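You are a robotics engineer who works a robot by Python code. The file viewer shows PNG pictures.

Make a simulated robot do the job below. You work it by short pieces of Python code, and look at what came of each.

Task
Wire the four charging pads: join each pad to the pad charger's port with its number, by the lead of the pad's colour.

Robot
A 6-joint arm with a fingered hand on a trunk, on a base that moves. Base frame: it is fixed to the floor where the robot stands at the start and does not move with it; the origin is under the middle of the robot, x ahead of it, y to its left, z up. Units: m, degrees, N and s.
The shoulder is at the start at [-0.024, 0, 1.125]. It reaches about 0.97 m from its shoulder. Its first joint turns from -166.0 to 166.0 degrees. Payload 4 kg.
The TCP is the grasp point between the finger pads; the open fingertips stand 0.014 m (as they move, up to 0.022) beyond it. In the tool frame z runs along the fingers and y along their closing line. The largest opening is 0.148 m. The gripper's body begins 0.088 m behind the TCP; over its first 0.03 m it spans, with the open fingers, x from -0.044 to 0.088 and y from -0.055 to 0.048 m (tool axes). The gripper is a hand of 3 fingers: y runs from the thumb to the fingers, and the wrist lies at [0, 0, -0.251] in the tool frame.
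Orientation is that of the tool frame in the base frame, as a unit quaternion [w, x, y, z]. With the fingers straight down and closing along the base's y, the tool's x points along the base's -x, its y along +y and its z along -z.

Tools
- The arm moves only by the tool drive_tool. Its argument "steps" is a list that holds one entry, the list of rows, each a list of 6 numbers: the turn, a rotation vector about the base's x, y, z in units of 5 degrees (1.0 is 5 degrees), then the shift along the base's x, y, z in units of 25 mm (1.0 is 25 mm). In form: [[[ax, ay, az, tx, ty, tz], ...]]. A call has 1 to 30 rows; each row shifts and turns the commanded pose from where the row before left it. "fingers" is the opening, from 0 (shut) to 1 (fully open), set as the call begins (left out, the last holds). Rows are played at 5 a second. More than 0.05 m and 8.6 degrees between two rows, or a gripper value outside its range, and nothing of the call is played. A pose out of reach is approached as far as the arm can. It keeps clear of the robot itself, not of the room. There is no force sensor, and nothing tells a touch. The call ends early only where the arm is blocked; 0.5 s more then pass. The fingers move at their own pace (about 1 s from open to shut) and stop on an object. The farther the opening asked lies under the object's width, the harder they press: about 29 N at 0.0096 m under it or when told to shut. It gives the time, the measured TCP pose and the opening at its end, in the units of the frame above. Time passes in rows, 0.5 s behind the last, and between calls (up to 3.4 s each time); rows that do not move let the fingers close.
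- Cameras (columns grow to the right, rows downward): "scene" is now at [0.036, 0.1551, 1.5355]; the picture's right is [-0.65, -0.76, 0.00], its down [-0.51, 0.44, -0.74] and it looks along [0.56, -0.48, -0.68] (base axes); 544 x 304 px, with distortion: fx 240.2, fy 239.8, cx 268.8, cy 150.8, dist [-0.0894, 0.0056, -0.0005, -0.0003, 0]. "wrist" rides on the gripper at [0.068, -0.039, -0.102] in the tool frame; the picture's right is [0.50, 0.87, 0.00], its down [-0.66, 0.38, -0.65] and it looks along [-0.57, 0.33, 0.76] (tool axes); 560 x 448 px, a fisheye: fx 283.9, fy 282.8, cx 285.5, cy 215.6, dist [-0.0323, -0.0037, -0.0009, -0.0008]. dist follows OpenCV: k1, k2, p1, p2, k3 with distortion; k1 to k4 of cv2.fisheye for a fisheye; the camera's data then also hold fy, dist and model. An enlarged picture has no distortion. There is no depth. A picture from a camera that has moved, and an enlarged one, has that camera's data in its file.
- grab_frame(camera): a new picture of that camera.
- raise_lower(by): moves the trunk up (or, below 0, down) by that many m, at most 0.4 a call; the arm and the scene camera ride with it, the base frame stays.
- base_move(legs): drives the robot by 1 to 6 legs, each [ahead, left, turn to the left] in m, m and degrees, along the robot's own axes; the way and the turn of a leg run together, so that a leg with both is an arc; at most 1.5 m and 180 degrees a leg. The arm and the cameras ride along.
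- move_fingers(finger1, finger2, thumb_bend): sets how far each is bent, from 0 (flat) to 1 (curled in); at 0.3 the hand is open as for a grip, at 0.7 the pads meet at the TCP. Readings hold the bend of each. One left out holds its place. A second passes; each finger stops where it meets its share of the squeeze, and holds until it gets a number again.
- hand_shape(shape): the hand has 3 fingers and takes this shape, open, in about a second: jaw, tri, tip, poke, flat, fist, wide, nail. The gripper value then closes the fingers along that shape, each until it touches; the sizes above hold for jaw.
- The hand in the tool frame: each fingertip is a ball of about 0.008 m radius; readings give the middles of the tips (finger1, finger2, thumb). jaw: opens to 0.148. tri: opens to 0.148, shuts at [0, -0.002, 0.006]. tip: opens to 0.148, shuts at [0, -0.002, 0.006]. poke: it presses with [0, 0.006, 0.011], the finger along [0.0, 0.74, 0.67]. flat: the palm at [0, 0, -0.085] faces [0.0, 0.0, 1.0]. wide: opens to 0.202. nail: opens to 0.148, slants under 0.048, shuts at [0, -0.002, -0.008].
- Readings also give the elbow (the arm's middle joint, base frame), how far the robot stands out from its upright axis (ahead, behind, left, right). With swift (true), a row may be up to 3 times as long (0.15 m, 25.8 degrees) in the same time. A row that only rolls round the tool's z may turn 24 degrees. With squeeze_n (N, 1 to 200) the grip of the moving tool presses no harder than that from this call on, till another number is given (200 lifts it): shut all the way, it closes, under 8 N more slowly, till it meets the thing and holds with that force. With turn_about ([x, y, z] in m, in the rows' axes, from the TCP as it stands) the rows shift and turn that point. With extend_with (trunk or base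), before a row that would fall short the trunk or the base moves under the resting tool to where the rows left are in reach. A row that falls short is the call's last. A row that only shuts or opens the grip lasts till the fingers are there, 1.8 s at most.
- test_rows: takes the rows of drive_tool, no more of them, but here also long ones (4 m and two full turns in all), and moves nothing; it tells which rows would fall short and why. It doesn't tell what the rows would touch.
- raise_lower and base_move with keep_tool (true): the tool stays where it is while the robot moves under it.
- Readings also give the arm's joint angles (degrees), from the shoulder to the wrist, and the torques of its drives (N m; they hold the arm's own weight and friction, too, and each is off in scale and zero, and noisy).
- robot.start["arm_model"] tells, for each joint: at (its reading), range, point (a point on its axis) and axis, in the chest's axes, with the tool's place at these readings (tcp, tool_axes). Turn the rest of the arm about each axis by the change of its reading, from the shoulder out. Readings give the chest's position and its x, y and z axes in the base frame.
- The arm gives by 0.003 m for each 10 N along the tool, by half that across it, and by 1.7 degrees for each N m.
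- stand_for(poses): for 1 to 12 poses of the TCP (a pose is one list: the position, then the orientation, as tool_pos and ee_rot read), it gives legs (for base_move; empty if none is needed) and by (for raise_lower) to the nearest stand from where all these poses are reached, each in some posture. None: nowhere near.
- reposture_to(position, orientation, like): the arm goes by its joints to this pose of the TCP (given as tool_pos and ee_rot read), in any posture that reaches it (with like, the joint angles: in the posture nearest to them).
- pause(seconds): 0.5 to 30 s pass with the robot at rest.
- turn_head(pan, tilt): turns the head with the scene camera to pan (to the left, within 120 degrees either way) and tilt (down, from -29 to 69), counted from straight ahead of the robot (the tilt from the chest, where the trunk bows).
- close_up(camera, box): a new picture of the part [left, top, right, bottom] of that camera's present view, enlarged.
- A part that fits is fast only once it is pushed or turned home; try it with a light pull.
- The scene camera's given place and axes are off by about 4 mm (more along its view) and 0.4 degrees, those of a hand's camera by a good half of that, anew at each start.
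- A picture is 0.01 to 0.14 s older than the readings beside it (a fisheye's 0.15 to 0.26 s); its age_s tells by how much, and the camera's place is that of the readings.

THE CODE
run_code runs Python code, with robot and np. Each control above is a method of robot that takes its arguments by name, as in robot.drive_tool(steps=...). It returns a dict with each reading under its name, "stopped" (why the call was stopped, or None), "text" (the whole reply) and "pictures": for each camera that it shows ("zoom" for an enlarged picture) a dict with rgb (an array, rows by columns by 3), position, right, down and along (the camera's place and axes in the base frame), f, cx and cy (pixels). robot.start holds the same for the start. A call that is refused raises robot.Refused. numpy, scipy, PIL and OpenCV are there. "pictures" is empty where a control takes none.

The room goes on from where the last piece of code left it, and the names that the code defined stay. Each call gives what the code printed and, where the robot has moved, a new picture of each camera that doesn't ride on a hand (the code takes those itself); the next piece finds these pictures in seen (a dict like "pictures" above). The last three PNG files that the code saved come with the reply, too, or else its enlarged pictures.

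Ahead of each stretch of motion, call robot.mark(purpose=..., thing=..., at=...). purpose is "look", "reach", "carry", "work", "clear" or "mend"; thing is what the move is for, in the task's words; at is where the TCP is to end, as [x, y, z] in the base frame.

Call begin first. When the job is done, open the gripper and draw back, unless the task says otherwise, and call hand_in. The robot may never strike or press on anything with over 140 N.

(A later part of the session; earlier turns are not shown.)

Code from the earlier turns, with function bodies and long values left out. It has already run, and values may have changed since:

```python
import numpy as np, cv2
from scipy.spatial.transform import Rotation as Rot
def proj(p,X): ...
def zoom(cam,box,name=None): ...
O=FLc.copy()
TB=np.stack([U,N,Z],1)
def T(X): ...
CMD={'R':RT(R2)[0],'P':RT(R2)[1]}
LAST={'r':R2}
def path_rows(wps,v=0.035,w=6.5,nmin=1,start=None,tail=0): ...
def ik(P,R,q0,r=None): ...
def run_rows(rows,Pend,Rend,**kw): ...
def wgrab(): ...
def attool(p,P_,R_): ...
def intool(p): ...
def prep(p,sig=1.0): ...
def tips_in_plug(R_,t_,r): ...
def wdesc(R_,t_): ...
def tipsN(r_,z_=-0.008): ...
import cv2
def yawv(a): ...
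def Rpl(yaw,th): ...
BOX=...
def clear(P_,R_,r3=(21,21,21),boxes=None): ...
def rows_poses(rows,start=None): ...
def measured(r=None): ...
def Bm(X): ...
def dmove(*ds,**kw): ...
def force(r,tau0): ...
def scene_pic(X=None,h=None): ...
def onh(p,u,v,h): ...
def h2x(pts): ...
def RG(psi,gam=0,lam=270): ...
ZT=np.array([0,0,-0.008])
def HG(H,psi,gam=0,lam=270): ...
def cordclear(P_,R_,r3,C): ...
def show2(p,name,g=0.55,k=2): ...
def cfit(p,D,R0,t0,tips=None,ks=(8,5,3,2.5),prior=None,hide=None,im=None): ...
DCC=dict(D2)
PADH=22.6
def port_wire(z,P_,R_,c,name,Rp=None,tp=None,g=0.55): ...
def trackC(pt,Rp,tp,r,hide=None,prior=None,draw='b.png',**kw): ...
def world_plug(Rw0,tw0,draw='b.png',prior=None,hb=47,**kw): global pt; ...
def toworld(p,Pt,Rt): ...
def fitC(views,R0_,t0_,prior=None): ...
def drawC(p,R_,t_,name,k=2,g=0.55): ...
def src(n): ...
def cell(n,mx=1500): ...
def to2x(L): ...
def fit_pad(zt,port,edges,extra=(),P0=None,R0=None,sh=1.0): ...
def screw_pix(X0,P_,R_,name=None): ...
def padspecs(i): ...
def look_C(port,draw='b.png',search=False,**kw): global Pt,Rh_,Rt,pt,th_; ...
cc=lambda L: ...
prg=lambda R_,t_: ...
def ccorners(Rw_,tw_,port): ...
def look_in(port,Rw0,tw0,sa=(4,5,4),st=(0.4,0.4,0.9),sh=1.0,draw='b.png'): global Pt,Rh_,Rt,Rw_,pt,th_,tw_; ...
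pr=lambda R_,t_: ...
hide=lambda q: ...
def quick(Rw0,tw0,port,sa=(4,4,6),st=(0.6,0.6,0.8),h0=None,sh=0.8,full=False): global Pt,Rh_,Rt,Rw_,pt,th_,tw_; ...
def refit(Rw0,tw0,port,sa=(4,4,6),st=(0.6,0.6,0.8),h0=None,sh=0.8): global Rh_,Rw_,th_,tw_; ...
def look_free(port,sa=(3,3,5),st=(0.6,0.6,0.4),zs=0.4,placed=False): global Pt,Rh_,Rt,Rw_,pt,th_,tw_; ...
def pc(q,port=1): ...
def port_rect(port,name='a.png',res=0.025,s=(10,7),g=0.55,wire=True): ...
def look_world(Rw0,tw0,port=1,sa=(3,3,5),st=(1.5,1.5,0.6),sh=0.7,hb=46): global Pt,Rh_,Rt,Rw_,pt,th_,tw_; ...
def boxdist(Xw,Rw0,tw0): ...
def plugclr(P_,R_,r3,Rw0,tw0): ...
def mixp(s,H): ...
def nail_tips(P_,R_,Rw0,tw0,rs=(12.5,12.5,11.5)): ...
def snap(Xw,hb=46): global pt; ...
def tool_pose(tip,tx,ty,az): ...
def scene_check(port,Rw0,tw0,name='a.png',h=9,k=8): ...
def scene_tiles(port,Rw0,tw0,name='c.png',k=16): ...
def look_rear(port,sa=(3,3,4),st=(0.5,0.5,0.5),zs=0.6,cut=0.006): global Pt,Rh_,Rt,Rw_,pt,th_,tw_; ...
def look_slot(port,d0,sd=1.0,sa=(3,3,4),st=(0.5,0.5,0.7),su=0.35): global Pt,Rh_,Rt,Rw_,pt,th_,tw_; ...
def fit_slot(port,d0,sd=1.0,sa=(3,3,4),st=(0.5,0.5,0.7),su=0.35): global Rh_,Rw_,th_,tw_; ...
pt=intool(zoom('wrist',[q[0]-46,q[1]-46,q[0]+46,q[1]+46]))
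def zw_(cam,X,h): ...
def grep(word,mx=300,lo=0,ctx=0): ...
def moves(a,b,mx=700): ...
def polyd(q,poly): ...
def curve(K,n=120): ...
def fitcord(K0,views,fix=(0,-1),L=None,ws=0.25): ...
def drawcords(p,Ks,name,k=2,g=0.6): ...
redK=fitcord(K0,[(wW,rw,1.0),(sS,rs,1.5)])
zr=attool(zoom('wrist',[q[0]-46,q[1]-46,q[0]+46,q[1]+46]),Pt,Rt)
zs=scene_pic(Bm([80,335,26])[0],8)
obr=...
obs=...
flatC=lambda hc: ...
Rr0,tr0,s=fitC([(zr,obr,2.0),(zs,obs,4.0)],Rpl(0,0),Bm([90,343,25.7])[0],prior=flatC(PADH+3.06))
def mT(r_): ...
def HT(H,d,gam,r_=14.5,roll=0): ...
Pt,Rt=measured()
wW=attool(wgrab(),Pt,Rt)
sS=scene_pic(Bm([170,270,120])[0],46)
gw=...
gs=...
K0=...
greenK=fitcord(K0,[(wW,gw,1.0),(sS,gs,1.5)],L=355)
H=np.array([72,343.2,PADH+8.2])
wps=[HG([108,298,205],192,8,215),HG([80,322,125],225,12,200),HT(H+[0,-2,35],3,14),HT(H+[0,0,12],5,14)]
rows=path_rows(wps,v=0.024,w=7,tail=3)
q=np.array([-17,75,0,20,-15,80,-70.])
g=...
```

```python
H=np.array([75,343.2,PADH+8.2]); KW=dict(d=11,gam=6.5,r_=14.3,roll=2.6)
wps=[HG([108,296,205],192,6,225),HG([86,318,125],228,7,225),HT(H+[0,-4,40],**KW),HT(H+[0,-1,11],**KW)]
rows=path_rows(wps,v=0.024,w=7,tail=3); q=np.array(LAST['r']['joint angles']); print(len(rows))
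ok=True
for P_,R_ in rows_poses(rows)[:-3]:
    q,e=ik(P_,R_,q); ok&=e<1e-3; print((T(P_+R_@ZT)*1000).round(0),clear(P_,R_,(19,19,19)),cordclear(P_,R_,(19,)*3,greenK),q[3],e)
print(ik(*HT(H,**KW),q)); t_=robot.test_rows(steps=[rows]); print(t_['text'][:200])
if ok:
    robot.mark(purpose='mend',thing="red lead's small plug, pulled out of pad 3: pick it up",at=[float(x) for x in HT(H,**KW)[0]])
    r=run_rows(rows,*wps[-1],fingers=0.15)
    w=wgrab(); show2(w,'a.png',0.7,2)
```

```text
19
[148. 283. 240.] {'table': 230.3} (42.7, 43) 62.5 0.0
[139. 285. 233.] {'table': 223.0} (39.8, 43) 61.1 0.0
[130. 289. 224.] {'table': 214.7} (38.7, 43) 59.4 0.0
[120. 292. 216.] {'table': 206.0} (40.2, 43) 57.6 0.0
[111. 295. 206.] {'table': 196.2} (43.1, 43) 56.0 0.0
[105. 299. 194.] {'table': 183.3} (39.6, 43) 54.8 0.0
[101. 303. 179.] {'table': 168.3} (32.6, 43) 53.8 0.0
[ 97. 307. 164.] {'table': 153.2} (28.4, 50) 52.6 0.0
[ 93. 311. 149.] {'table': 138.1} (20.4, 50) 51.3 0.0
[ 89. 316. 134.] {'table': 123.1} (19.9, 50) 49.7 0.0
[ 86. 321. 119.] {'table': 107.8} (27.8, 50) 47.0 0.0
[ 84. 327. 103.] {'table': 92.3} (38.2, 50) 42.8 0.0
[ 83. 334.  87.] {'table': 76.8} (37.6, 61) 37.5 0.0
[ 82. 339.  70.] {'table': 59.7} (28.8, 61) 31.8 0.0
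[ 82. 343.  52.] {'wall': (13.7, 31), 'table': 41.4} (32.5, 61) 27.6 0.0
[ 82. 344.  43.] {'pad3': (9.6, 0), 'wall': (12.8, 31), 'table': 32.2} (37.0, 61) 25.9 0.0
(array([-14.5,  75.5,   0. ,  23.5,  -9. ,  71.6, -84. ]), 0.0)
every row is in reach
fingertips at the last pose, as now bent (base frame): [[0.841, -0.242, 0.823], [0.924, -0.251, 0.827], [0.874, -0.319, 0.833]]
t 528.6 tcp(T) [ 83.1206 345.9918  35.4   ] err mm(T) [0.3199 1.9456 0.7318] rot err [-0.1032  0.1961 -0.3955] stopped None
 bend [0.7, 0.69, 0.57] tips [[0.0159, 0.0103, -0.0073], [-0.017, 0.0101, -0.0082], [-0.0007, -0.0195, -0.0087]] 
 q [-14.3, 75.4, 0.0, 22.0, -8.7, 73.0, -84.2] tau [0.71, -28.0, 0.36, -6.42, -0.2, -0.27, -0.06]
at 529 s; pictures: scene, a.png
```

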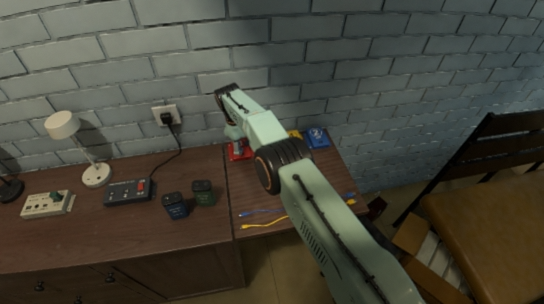

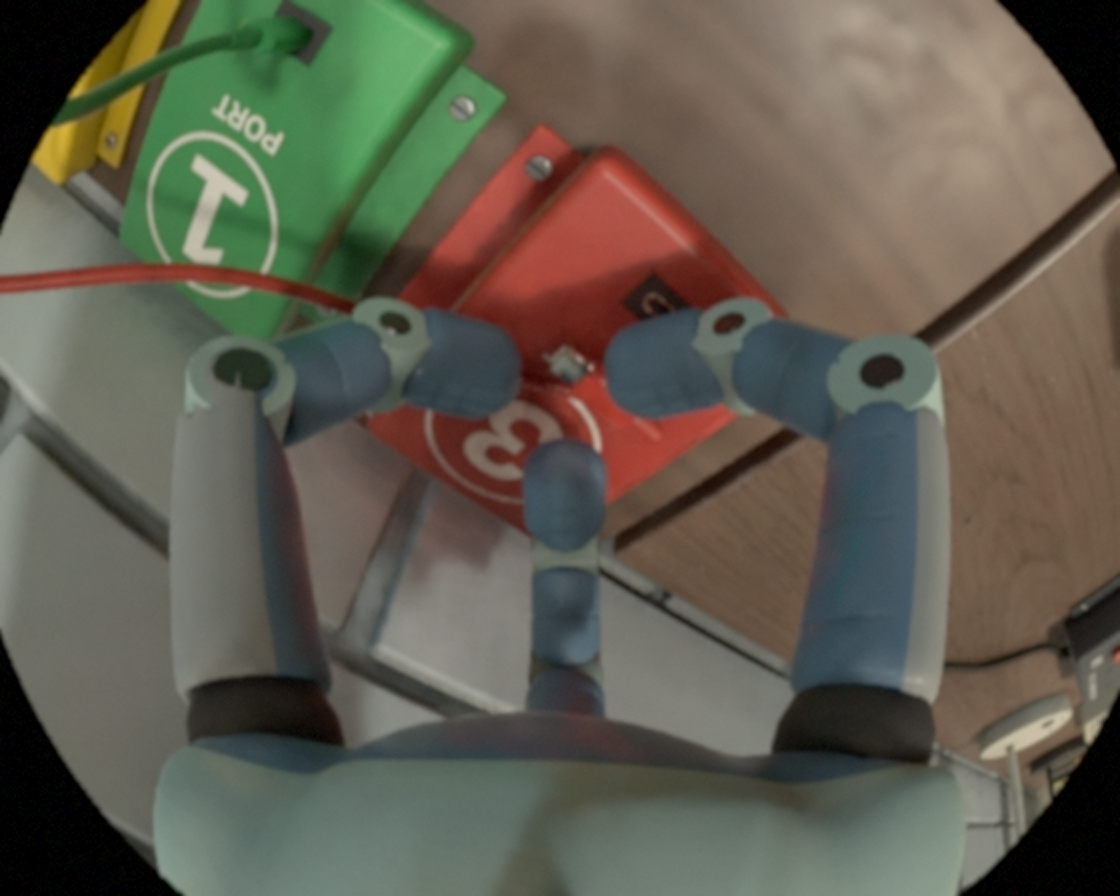

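```python
Pm,Rm=measured(); Pt=0.5*(Pm+CMD['P']+TB@np.array([-0.5,0.8,0.5])/1000); Rt=Rm
Rr1,tr1=world_plug(Rr0,Bm([89,343.2,25.66])[0],draw='b.png',prior=lambda R_,t_:[(T(t_)[2]*1000-25.66)/1.0,np.degrees(R_[2,2])/1.0,np.degrees(R_[2,0])/1.5],sa=(2,3,2),st=(2,1,2))
print(tips_in_plug(Rt.T@Rr1,Rt.T@(tr1-Pt),r).round(1))
zq=zoom('wrist',[255,70,355,170]); port_wire(intool(zq),Pt,Rt,[79,318.5,PADH],'a.png',Rt.T@Rr1,Rt.T@(tr1-Pt))
print((T(Pt)*1000).round(1))
```

```text
tool tip [ 1.57 -2.47 10.04] axis tilt x 12.06 y -77.12 normal az -106.3 108 161
   tool tip [ 1.53 -2.45 10.1 ] axis tilt x 12.03 y -77.12 normal az -105.1 108 161
   tool tip [ 1.57 -2.47 10.04] axis tilt x 12.06 y -77.12 normal az -106.3 108 161
tip [ 86.42 344.95  25.52] axis [ 0.999 -0.027  0.02 ] (yaw -1.5) top [-0.021 -0.024  1.   ]
[[-17.4  15.8 -10.8]
 [ 14.8  17.6 -17.6]
 [  4.9  20.2  14.7]]
[ 82.7 345.4  35.3]
at 529 s; pictures: b.png, a.png
```

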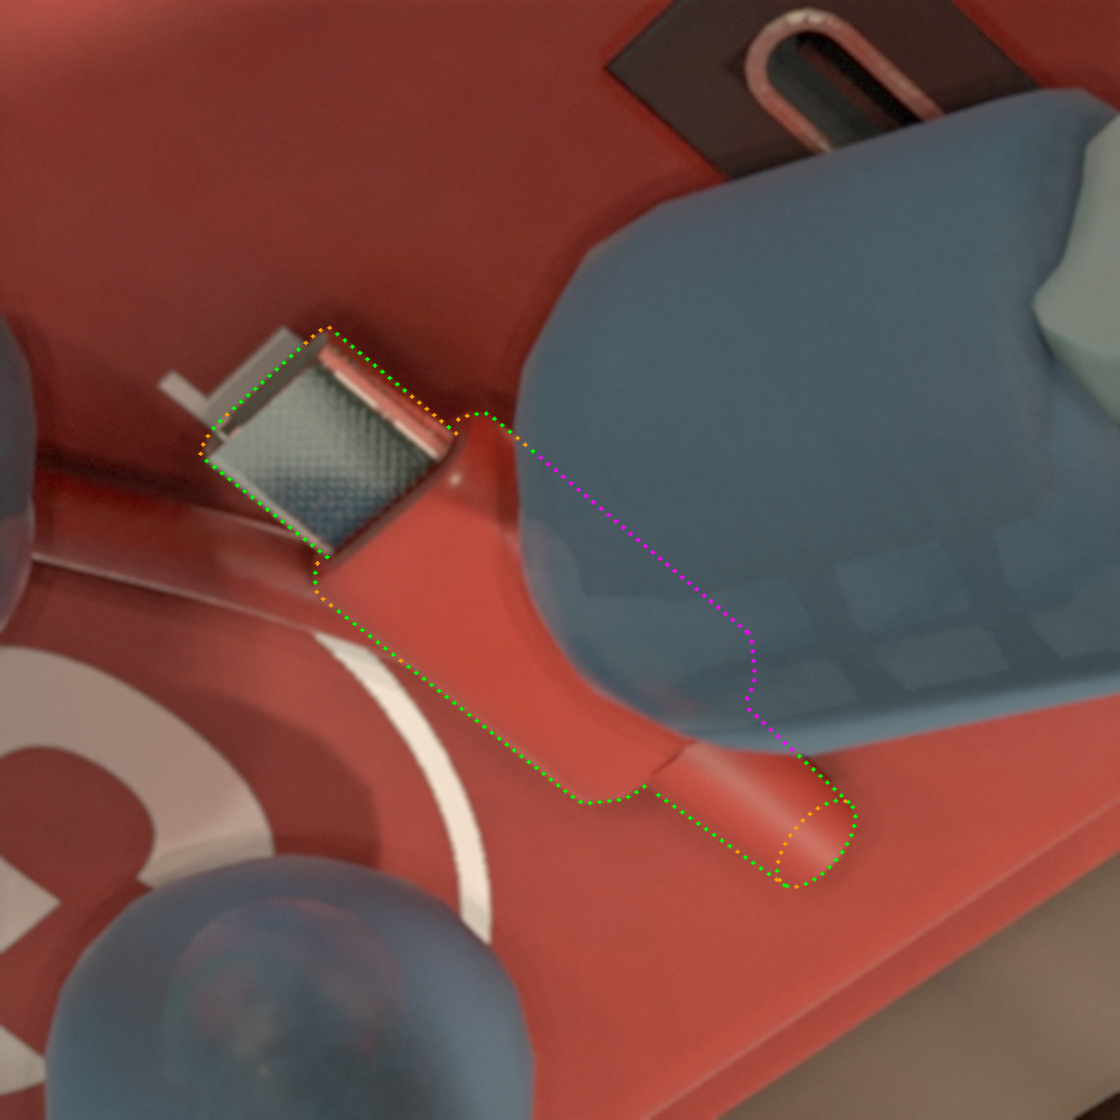

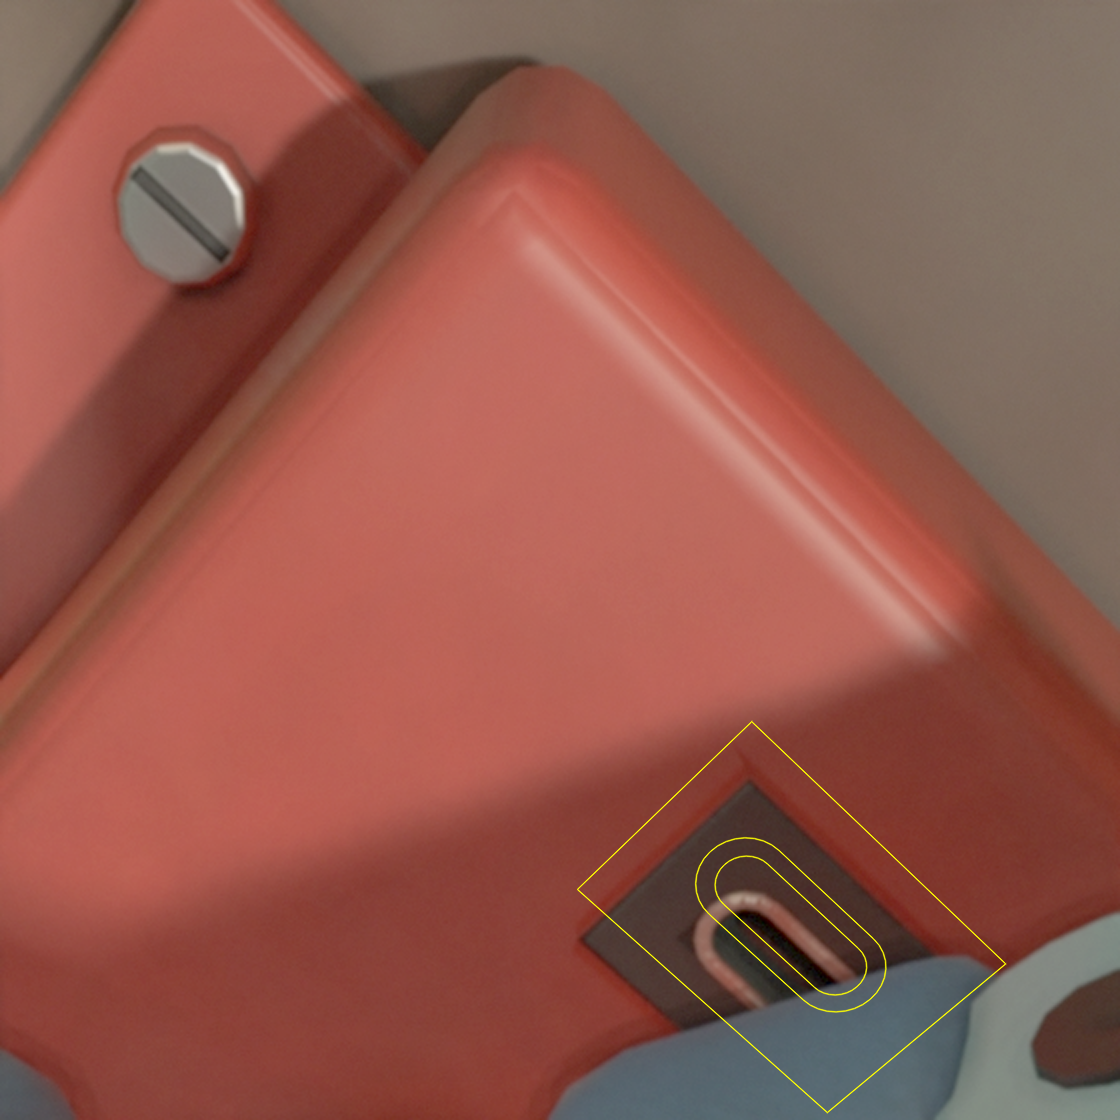

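```python
def screw_px(zt,Xmm,P_,R_,hw=60):
    """centre of a screw head near the predicted place (grey blob)"""
    q=proj(toworld(zt,P_,R_),Bm(Xmm))[0]; a=zt['rgb'].astype(float); sat=(a.max(2)-a.min(2))/(a.max(2)+5)
    m=(sat<0.33).astype(np.uint8); n_,lab,st,ce=cv2.connectedComponentsWithStats(cv2.morphologyEx(m,cv2.MORPH_CLOSE,np.ones((5,5),np.uint8)))
    k=min([i for i in range(1,n_) if 150<st[i,4]<12000],key=lambda i:np.linalg.norm(ce[i]-q)); hull=cv2.convexHull(np.argwhere(lab==k)[:,::-1].astype(np.int32)); M=cv2.moments(hull)
    return np.array([M['m10']/M['m00'],M['m01']/M['m00']]),st[k,4]
def screw_obs(Xs,P_,R_,hb=30):
    out=[]; pw_=attool(wgrab(),P_,R_)
    for X in Xs:
        q=proj(pw_,Bm(X))[0]
        if not (8<q[0]<552 and 8<q[1]<440): continue
        q=np.clip(q,47,[512,400]); zt=intool(zoom('wrist',[q[0]-47,q[1]-47,q[0]+47,q[1]+47]))
        c,a=screw_px(zt,X,P_,R_); print(X,c.round(1),a,(T(onh(toworld(zt,P_,R_),c[0],c[1],X[2]))*1000-X).round(2)); out.append((zt,c,np.array(X,float)))
    return out
ex=screw_obs([(120.8,317.45,3.7),(143.8,317.65,3.7)],Pt,Rt)
ed={'R':h2x([(730,799),(665,861),(600,924)]),'F':h2x([(600,956),(660,1012)]),'N':h2x([(770,803),(840,869),(910,936)])}
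P2,R2=fit_pad(intool(zq),3,ed,ex,Pt,Rt,sh=3)
P3,R3=fit_pad(intool(zq),3,ed,(),Pt,Rt,sh=3)
print(wdesc(R2@Rt.T@Rr1,P2+R2@Rt.T@(tr1-Pt)))
```

```text
(120.8, 317.45, 3.7) [290.3 344.6] 2591 [-1.58  2.    0.  ]
(143.8, 317.65, 3.7) [309.9 351. ] 2331 [-0.5   1.74  0.  ]
true-cmd [ 2.4  -1.26  2.55] true-read [ 2.08 -3.21  1.82] rot [0.08 0.11 0.21] sd [0.24 0.25 0.71] extra [ 3.7  0.3  9.2 -0.4]
true-cmd [ 2.8  -1.65  3.7 ] true-read [ 2.48 -3.6   2.97] rot [-0.02 -0.04  0.08] sd [0.27 0.23 0.69] extra []
tip [ 88.89 342.34  27.44] axis [ 1.    -0.023  0.018] (yaw -1.3) top [-0.019 -0.025  1.   ]
at 529 s; pictures: 2570_zoom.png, 2571_zoom.png
```

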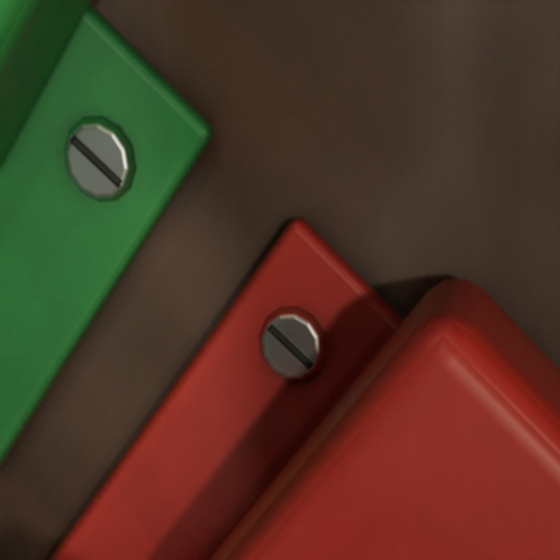

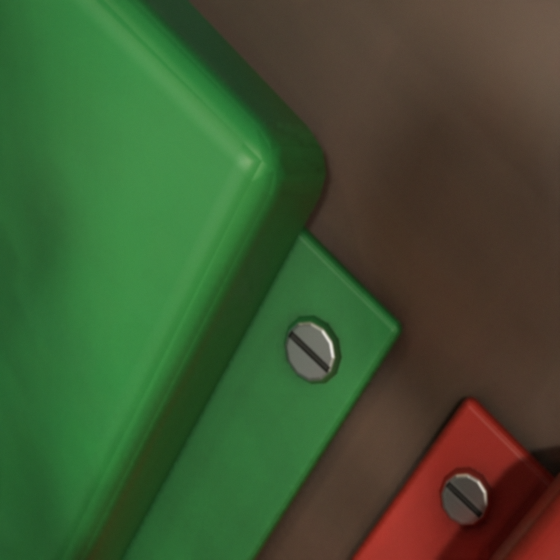

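```python
for dh in (-2.5,0,2.5):
    Rp_,tp_=Rt.T@Rr1,Rt.T@(tr1-Pt); oc=pt['position']; dv=(tp_-Rp_[:,2]*0.017-oc); dv/=np.linalg.norm(dv); tp2=tp_+dv*(-dh/1000)/abs((Rt@dv)[2])
    o_=cfit(pt,DCC,Rp_,tp2,r['fingertips'],ks=(6,4,2.5,2.5,2),prior=lambda R_,t_:[np.degrees((Rt@R_)[2,2])/0.3,np.degrees((Rt@R_)[2,0])/1.0],hide=None,im=prep(pt))
    print(dh,wdesc(Rt@o_[0],Pt+Rt@o_[1]),round(o_[2]['score']))
for k_,pts in ed.items(): print(k_,[(T(onh(toworld(intool(zq),Pt,Rt),q[0],q[1],PADH))*1000-[79,318.5,PADH])[:2].round(2).tolist() for q in pts])
```

```text
-2.5 tip [ 86.13 345.59  24.52] axis [ 1.    -0.015  0.002] (yaw -0.9) top [-0.002 -0.017  1.   ] 100
0 tip [ 86.14 345.58  24.53] axis [ 1.    -0.015  0.002] (yaw -0.9) top [-0.002 -0.017  1.   ] 100
2.5 tip [ 86.13 345.59  24.52] axis [ 1.    -0.015  0.002] (yaw -0.9) top [-0.002 -0.017  1.   ] 100
R [[6.55, -2.41], [6.53, 1.76], [6.48, 6.13]]
F [[5.32, 7.32], [1.19, 7.43]]
N [[5.11, -3.52], [0.48, -3.52], [-4.31, -3.48]]
at 529 s; pictures: none, as the robot has not moved
```

```python
Rr1,tr1=Rt@o_[0],Pt+Rt@o_[1]
def mid_in_plug(P_,R_,Rw0,tw0,r_=14.3): return ((P_+R_@mT(r_)-tw0)@Rw0*1000)
m=mid_in_plug(Pt,Rt,Rr1,tr1); print(m.round(2)); d=(Rr1@(np.array([0,5.3,-14.3])-m))@TB; print(d.round(2))
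TAU0=LAST['r']['joint torques']
r=dmove(d*[0.6,0.6,0.25],d*[0.3,0.3,0.35],d*[0.1,0.1,0.28],d*[0,0,0.12],tail=3)
Pm2,Rm2=measured(); off=Pt-(CMD['P']-TB@d/1000); Pt=0.5*(CMD['P']+off)+0.5*(Pt+Pm2-Pm); Rt=Rm2
Rr2,tr2=world_plug(Rr1,tr1,draw='b.png',prior=lambda R_,t_:[(T(t_)[2]*1000-24.55)/2.0,np.degrees(R_[2,2])/0.4,np.degrees(R_[2,0])/1.5],sa=(2,3,2),st=(1.5,1,1.5))
print(tips_in_plug(Rt.T@Rr2,Rt.T@(tr2-Pt),r).round(1),mid_in_plug(Pt,Rt,Rr2,tr2).round(2),(force(r,TAU0)@TB).round(1))
```

```text
[ -1.82  17.98 -11.14]
[ -3.1    2.08 -12.66]
t 530.2 tcp(T) [ 80.5648 347.511   23.7   ] err mm(T) [0.8635 1.3887 1.688 ] rot err [-0.1307  0.3071 -0.3932] stopped None
 bend [0.7, 0.69, 0.57] tips [[0.0159, 0.009, -0.0091], [-0.017, 0.0101, -0.0082], [-0.0007, -0.0195, -0.0087]] 
 q [-14.5, 80.0, 0.0, 14.4, -8.5, 76.1, -84.5] tau [0.6, -25.99, 0.31, -6.26, -0.17, -0.37, -0.08]
   tool tip [ 1.93 -6.92 -0.23] axis tilt x 11.64 y -77.17 normal az -94.6 120 178
   tool tip [ 1.93 -6.92 -0.23] axis tilt x 11.65 y -77.16 normal az -94.8 120 178
   tool tip [ 1.93 -6.92 -0.23] axis tilt x 11.64 y -77.17 normal az -94.9 120 178
tip [ 86.98 346.54  23.99] axis [ 1.    -0.019  0.004] (yaw -1.1) top [-0.004 -0.038  0.999]
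[[-17.1   7.2 -13.5]
 [ 14.9   6.4 -21.2]
 [  4.9   9.7  11. ]] [ -1.13   6.4  -14.83] [0.4 0.3 1.7]
at 530 s; pictures: scene, b.png
```

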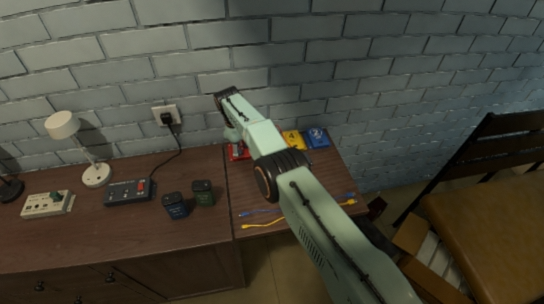

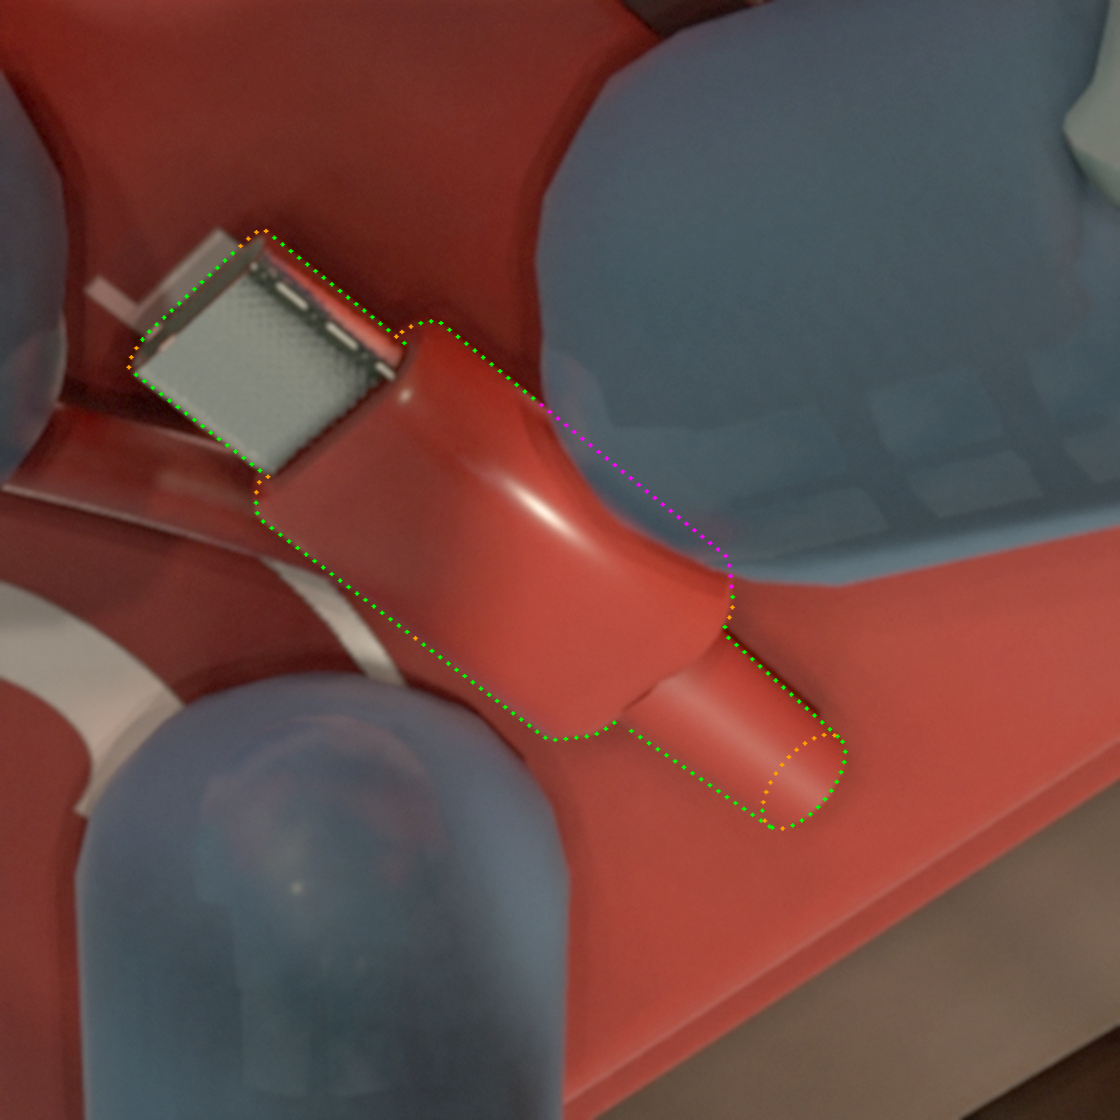

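```python
r=dmove([0,0.3,-0.8],[0,0,0],tail=2,fingers=0.055,squeeze_n=4.5)
Rp_,tp_=Rt.T@Rr2,Rt.T@(tr2-Pt)
robot.mark(purpose='carry',thing="red lead's small plug: hang it over pad 3's corner to turn it nose-down",at=[float(x) for x in HT([32,283,30],220,10)[0]])
r=dmove([0,-0.5,3],[0,-1.5,5],[-1,-3,5],[-1,-4,3],tail=3)
q=proj(intool(wgrab()),tp_-Rp_[:,2]*0.017)[0]; pt=intool(zoom('wrist',[q[0]-47,q[1]-47,q[0]+47,q[1]+47]))
L=trackC(pt,Rp_,tp_,r,None,None,'b.png',sa=(12,6,4),st=(1,1.5,1.5)); print(tips_in_plug(L[0][0],L[0][1],r).round(1))
Pm,Rm=measured(); print(wdesc(Rm@L[0][0],Pm+Rm@L[0][1]))
show2(wgrab(),'a.png',0.7,2); show2(scene_pic(Bm([80,330,40])[0],14),'c.png',0.7,2)
```

```text
t 531.6 tcp(T) [ 80.2273 347.9306  21.2   ] err mm(T) [ 0.526   1.5083 -0.012 ] rot err [-0.1364  0.3031 -0.2791] stopped None
 bend [0.72, 0.72, 0.6] tips [[0.0123, 0.0067, -0.0095], [-0.0132, 0.0065, -0.0092], [-0.0003, -0.0133, -0.0095]] 
 q [-14.5, 81.6, 0.0, 11.7, -8.4, 77.2, -84.7] tau [1.71, -25.11, 0.29, -5.89, -0.43, -0.42, -0.15]
t 533.3 tcp(T) [ 80.1731 338.1891  36.9   ] err mm(T) [ 2.4718  0.7668 -0.312 ] rot err [-0.1032  0.1961 -0.3955] stopped None
 bend [0.73, 0.73, 0.6] tips [[0.0104, 0.006, -0.0088], [-0.0117, 0.0055, -0.0091], [-0.0007, -0.013, -0.0085]] 
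 q [-14.8, 71.2, 0.0, 30.5, -9.0, 68.9, -83.0] tau [0.73, -26.96, 0.52, -7.09, -0.14, -0.2, -0.09]
   tool tip [ 0.33 -7.77 -2.48] axis tilt x 5.30 y -81.87 normal az -38.8 69 115
   tool tip [ 1.75 -8.26 -4.54] axis tilt x 7.08 y -82.13 normal az -62.7 67 111
   tool tip [ 0.82 -8.03 -3.16] axis tilt x 5.74 y -82.05 normal az -46.9 67 115
[[-10.7   6.1 -13.4]
 [ 11.2   3.8 -15. ]
 [  2.2   6.3   4.4]]
tip [ 87.58 339.09  40.2 ] axis [ 0.996  0.092 -0.002] (yaw 5.3) top [ 0.017 -0.163  0.987]
at 533 s; pictures: scene, b.png, a.png, c.png
```

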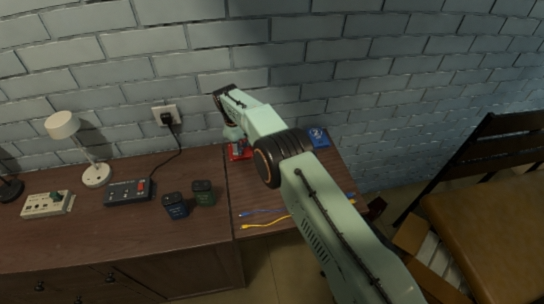

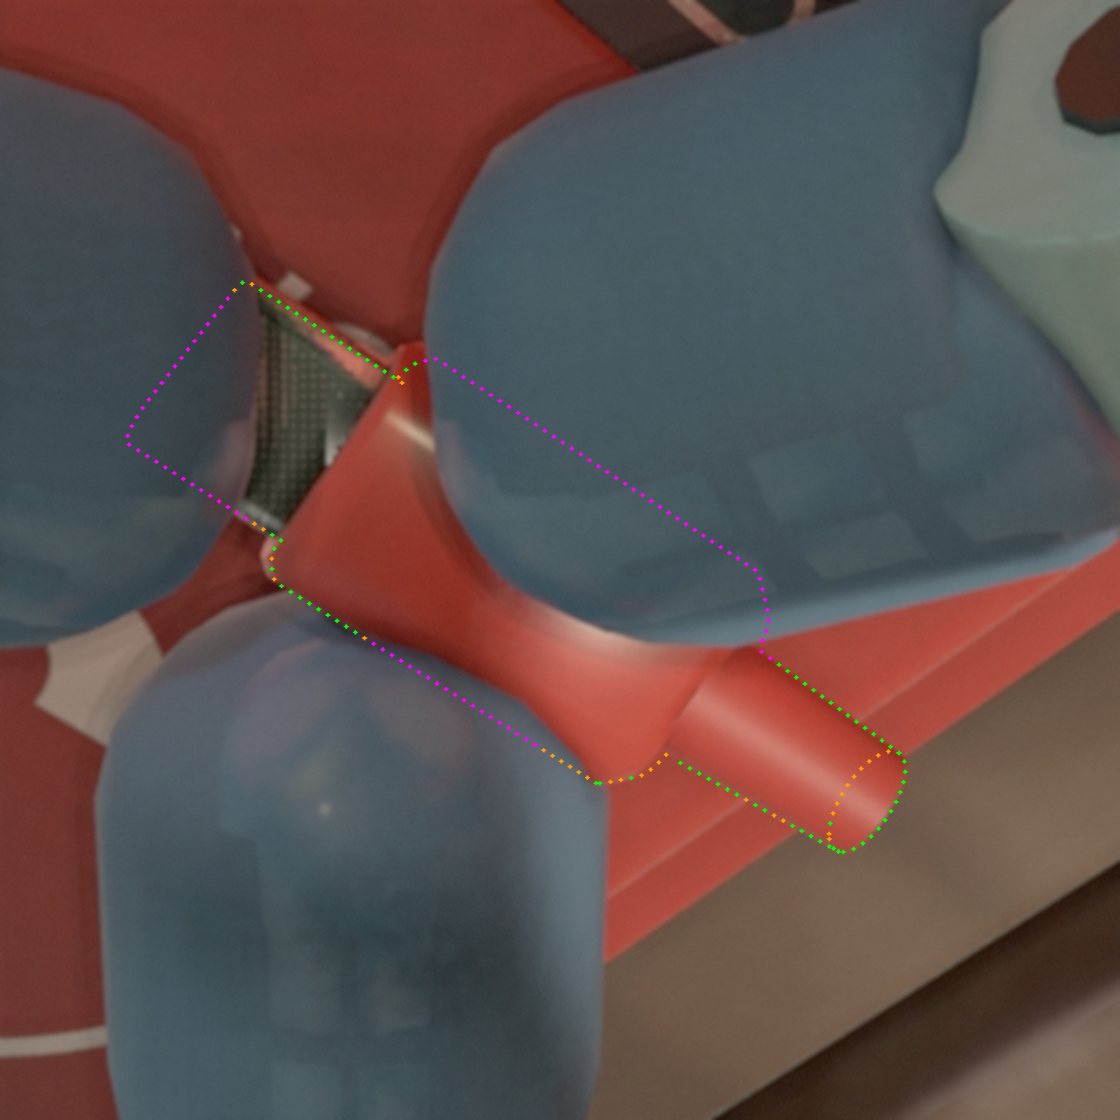

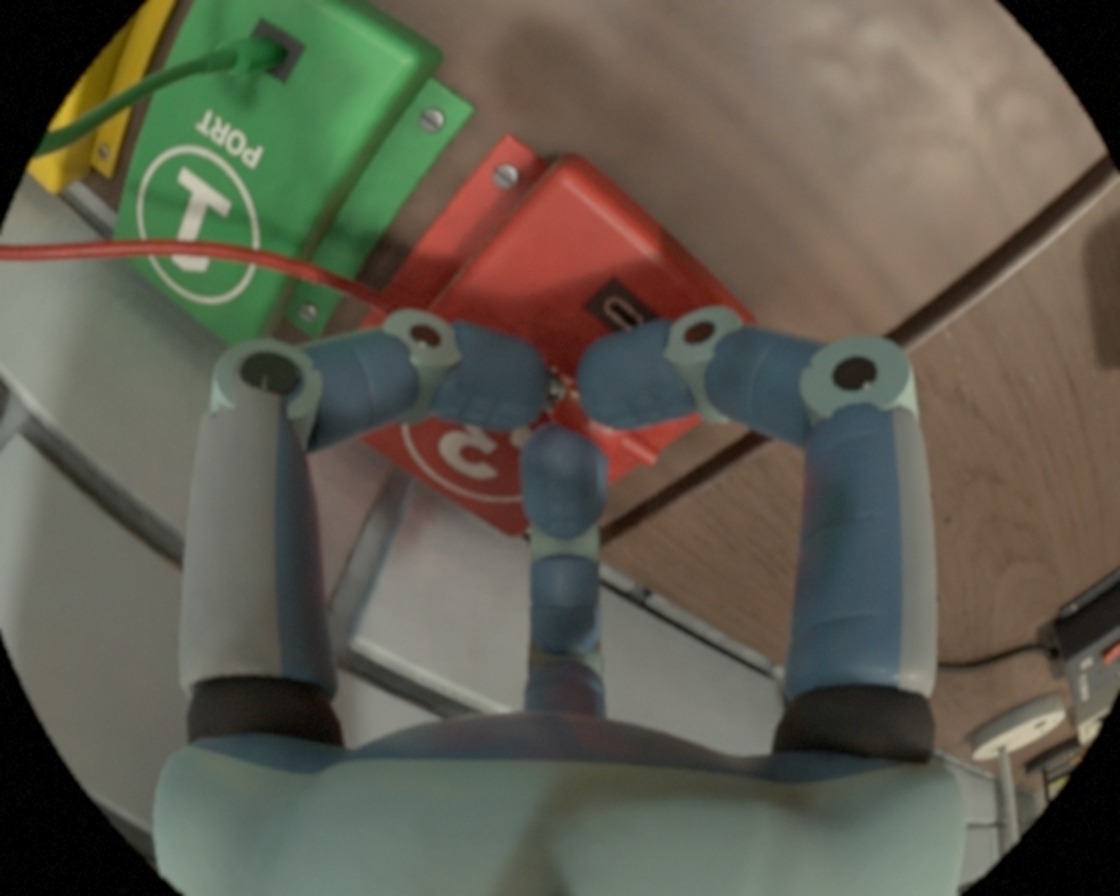

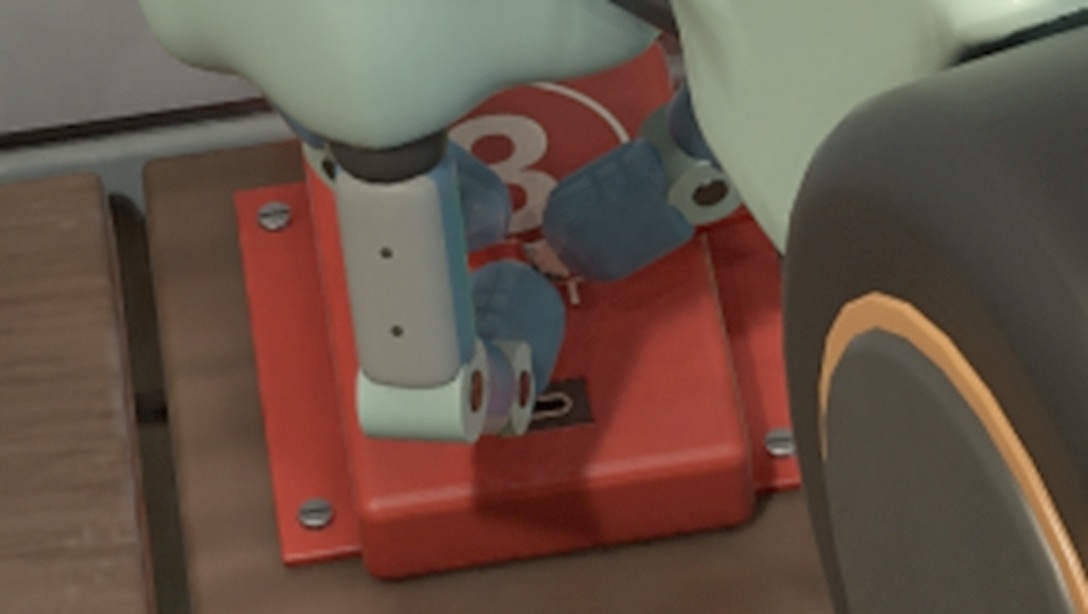

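```python
RpC,tpC=L[0][0],L[0][1]
def HP(H,psi,gam,lam,r_=13): R_=RG(psi,gam,lam); return Bm(H)[0]-R_@mT(r_),R_
print((T(CMD['P']+CMD['R']@mT(13))*1000).round(1))
wps=[HP([68,322,58],238,13,210),HP([58,308,70],205,17,205),HP([52,300,72],175,13,205)]
rows=path_rows(wps,v=0.012,w=7,tail=3); q=np.array(LAST['r']['joint angles']); print(len(rows)); ok=True
for P_,R_ in rows_poses(rows)[:-3]:
    q,e=ik(P_,R_,q); ok&=e<1e-3; print((T(P_+R_@ZT)*1000).round(0),clear(P_,R_,(13,13,13)),cordclear(P_,R_,(13,)*3,greenK),q,e)
if ok:
    r=run_rows(rows,*wps[-1])
    show2(wgrab(),'a.png',0.7,2); show2(scene_pic(Bm([80,320,70])[0],24),'c.png',0.7,2)
    q=proj(intool(wgrab()),tpC-RpC[:,2]*0.024)[0]; pt=intool(zoom('wrist',[q[0]-47,q[1]-47,q[0]+47,q[1]+47])); show2(pt,'b.png',0.7,2)
```

```text
[ 70.5 335.7  44.4]
16
[ 76. 334.  48.] {'table': 37.7} (46.4, 61) [-15.5  69.    0.   34.9 -10.7  66.7 -79.2] 0.0
[ 75. 328.  54.] {'table': 43.0} (49.0, 50) [-16.6  65.9   0.   40.8 -13.9  63.9 -71. ] 0.0
[ 74. 322.  59.] {'table': 47.7} (52.1, 50) [-17.6  63.8   0.   44.7 -16.7  62.3 -62. ] 0.0
[ 72. 318.  62.] {'table': 50.5} (56.8, 50) [-18.3  62.7   0.   46.7 -18.3  61.8 -53.8] 0.0
[ 69. 314.  64.] {'table': 52.6} (63.0, 50) [-18.8  62.    0.   48.  -19.5  61.6 -45.9] 0.0
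[ 67. 310.  67.] {'table': 54.7} (70.4, 50) [-19.4  61.4   0.   49.  -20.5  61.6 -38.1] 0.0
[ 65. 307.  69.] {'table': 56.8} (78.7, 50) [-20.   61.    0.   49.7 -21.5  61.9 -30.4] 0.0
[ 63. 304.  71.] {'table': 58.4} (82.0, 50) [-20.3  60.7   0.   50.1 -21.7  62.3 -23.3] 0.0
[ 61. 301.  71.] {'table': 59.1} (85.3, 50) [-20.3  60.5   0.   50.4 -21.   62.4 -17. ] 0.0
[ 59. 299.  71.] {'table': 59.6} (89.4, 50) [-20.2  60.1   0.   50.9 -20.   62.2 -10.8] 0.0
[ 57. 297.  72.] {'table': 60.1} (94.4, 50) [-20.1  59.7   0.   51.5 -19.   61.9  -4.7] 0.0
[ 55. 295.  72.] {'table': 60.6} (97.2, 31) [-20.   59.3   0.   52.3 -18.2  61.4   0.8] 0.0
[ 55. 294.  72.] {'table': 60.9} (95.5, 31) [-20.   59.1   0.   52.6 -17.8  61.1   3.3] 0.0
t 536.6 tcp(T) [ 58.5928 296.247   60.8   ] err mm(T) [ 2.2148  1.3774 -3.405 ] rot err [-0.1031 -0.4171 -0.1095] stopped None
 bend [0.73, 0.72, 0.6] tips [[0.0104, 0.006, -0.0088], [-0.0125, 0.0053, -0.0085], [-0.0007, -0.013, -0.0085]] 
 q [-19.9, 59.6, 0.0, 51.9, -18.0, 61.6, 3.3] tau [-0.1, -25.53, 0.42, -6.72, -0.26, -0.19, -0.17]
at 537 s; pictures: scene, a.png, c.png, b.png
```

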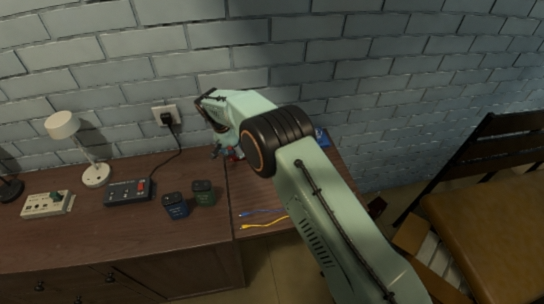

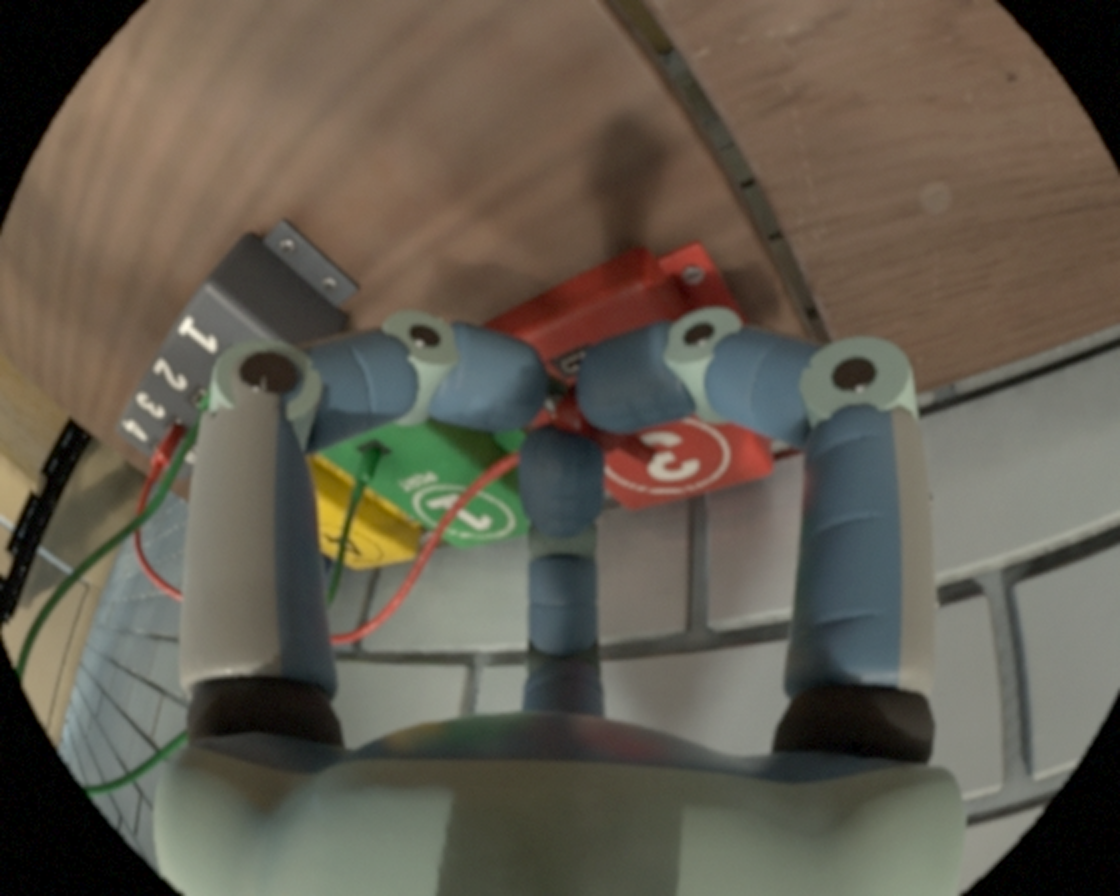

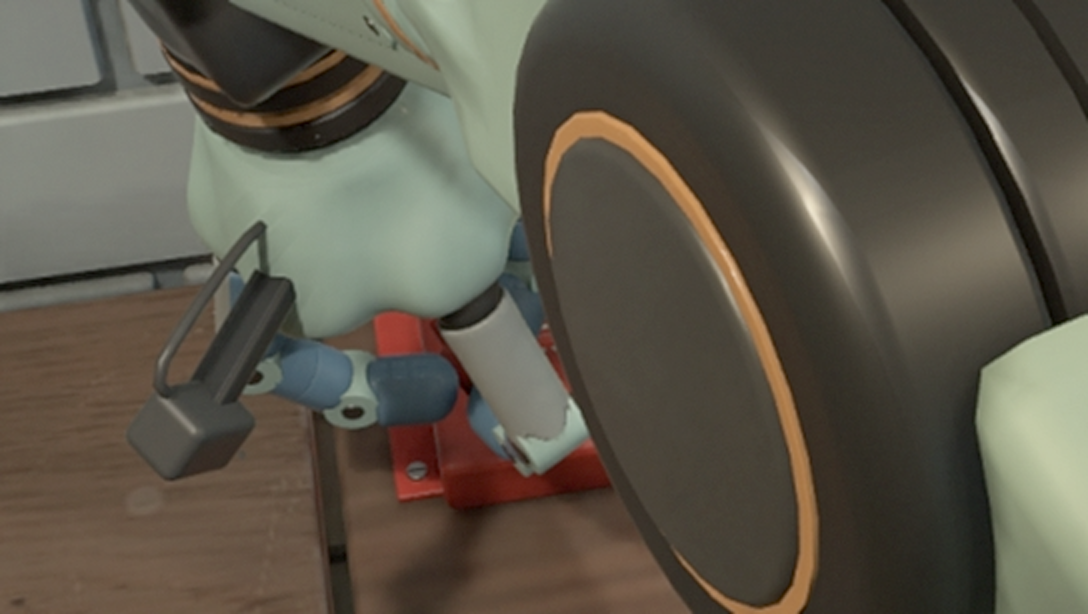

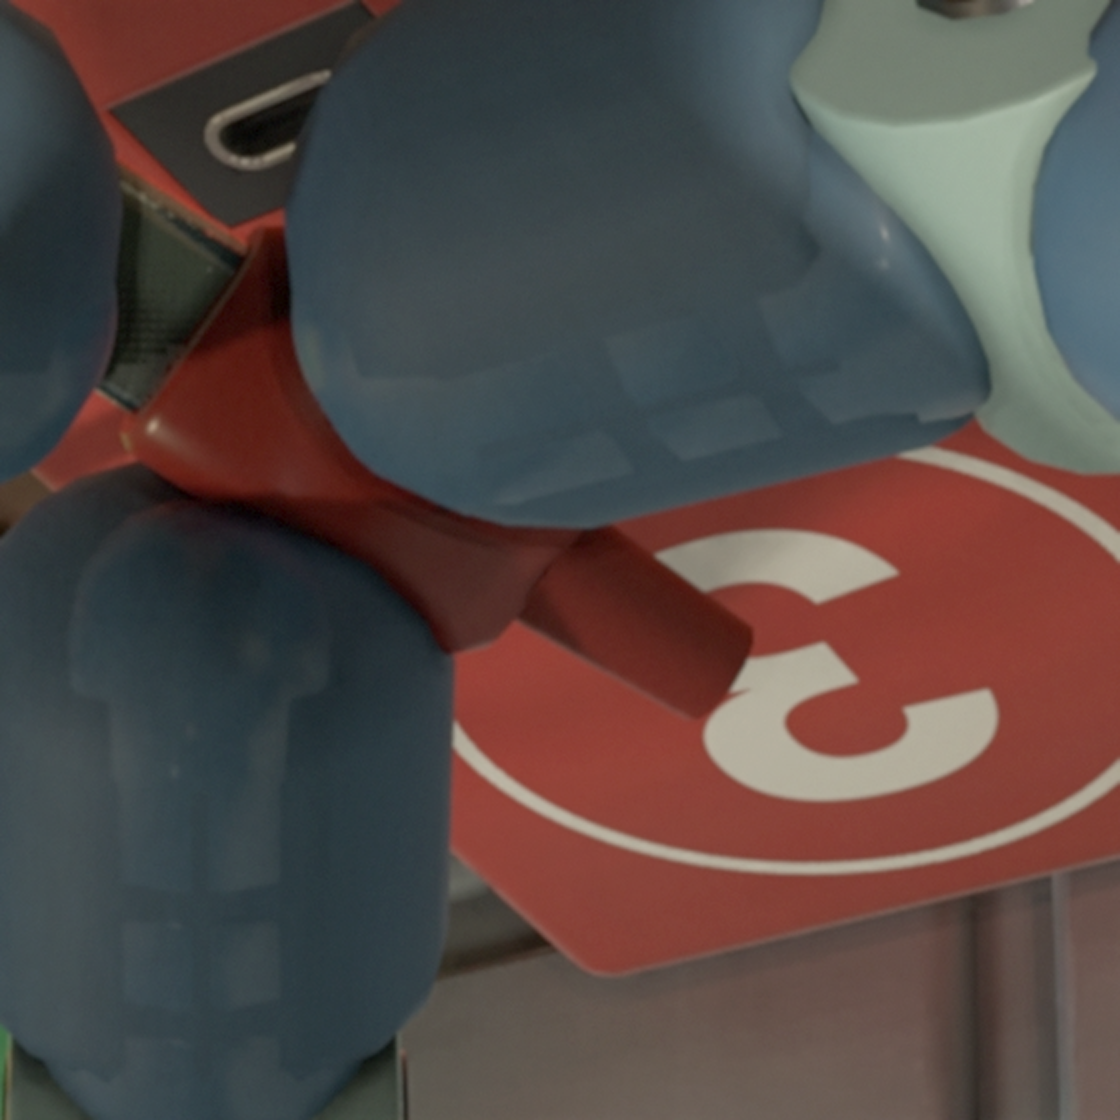

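```python
Pt,Rt=measured(); wW=attool(wgrab(),Pt,Rt)
drawcords(wW,[redK,greenK],'a.png')
z1=attool(zoom('wrist',[200,185,290,275]),Pt,Rt); drawcords(z1,[redK],'b.png',g=0.8)
show2(scene_pic(Bm([110,330,60])[0],60),'c.png',0.7,2)
```

```text
at 537 s; pictures: a.png, b.png, c.png
```

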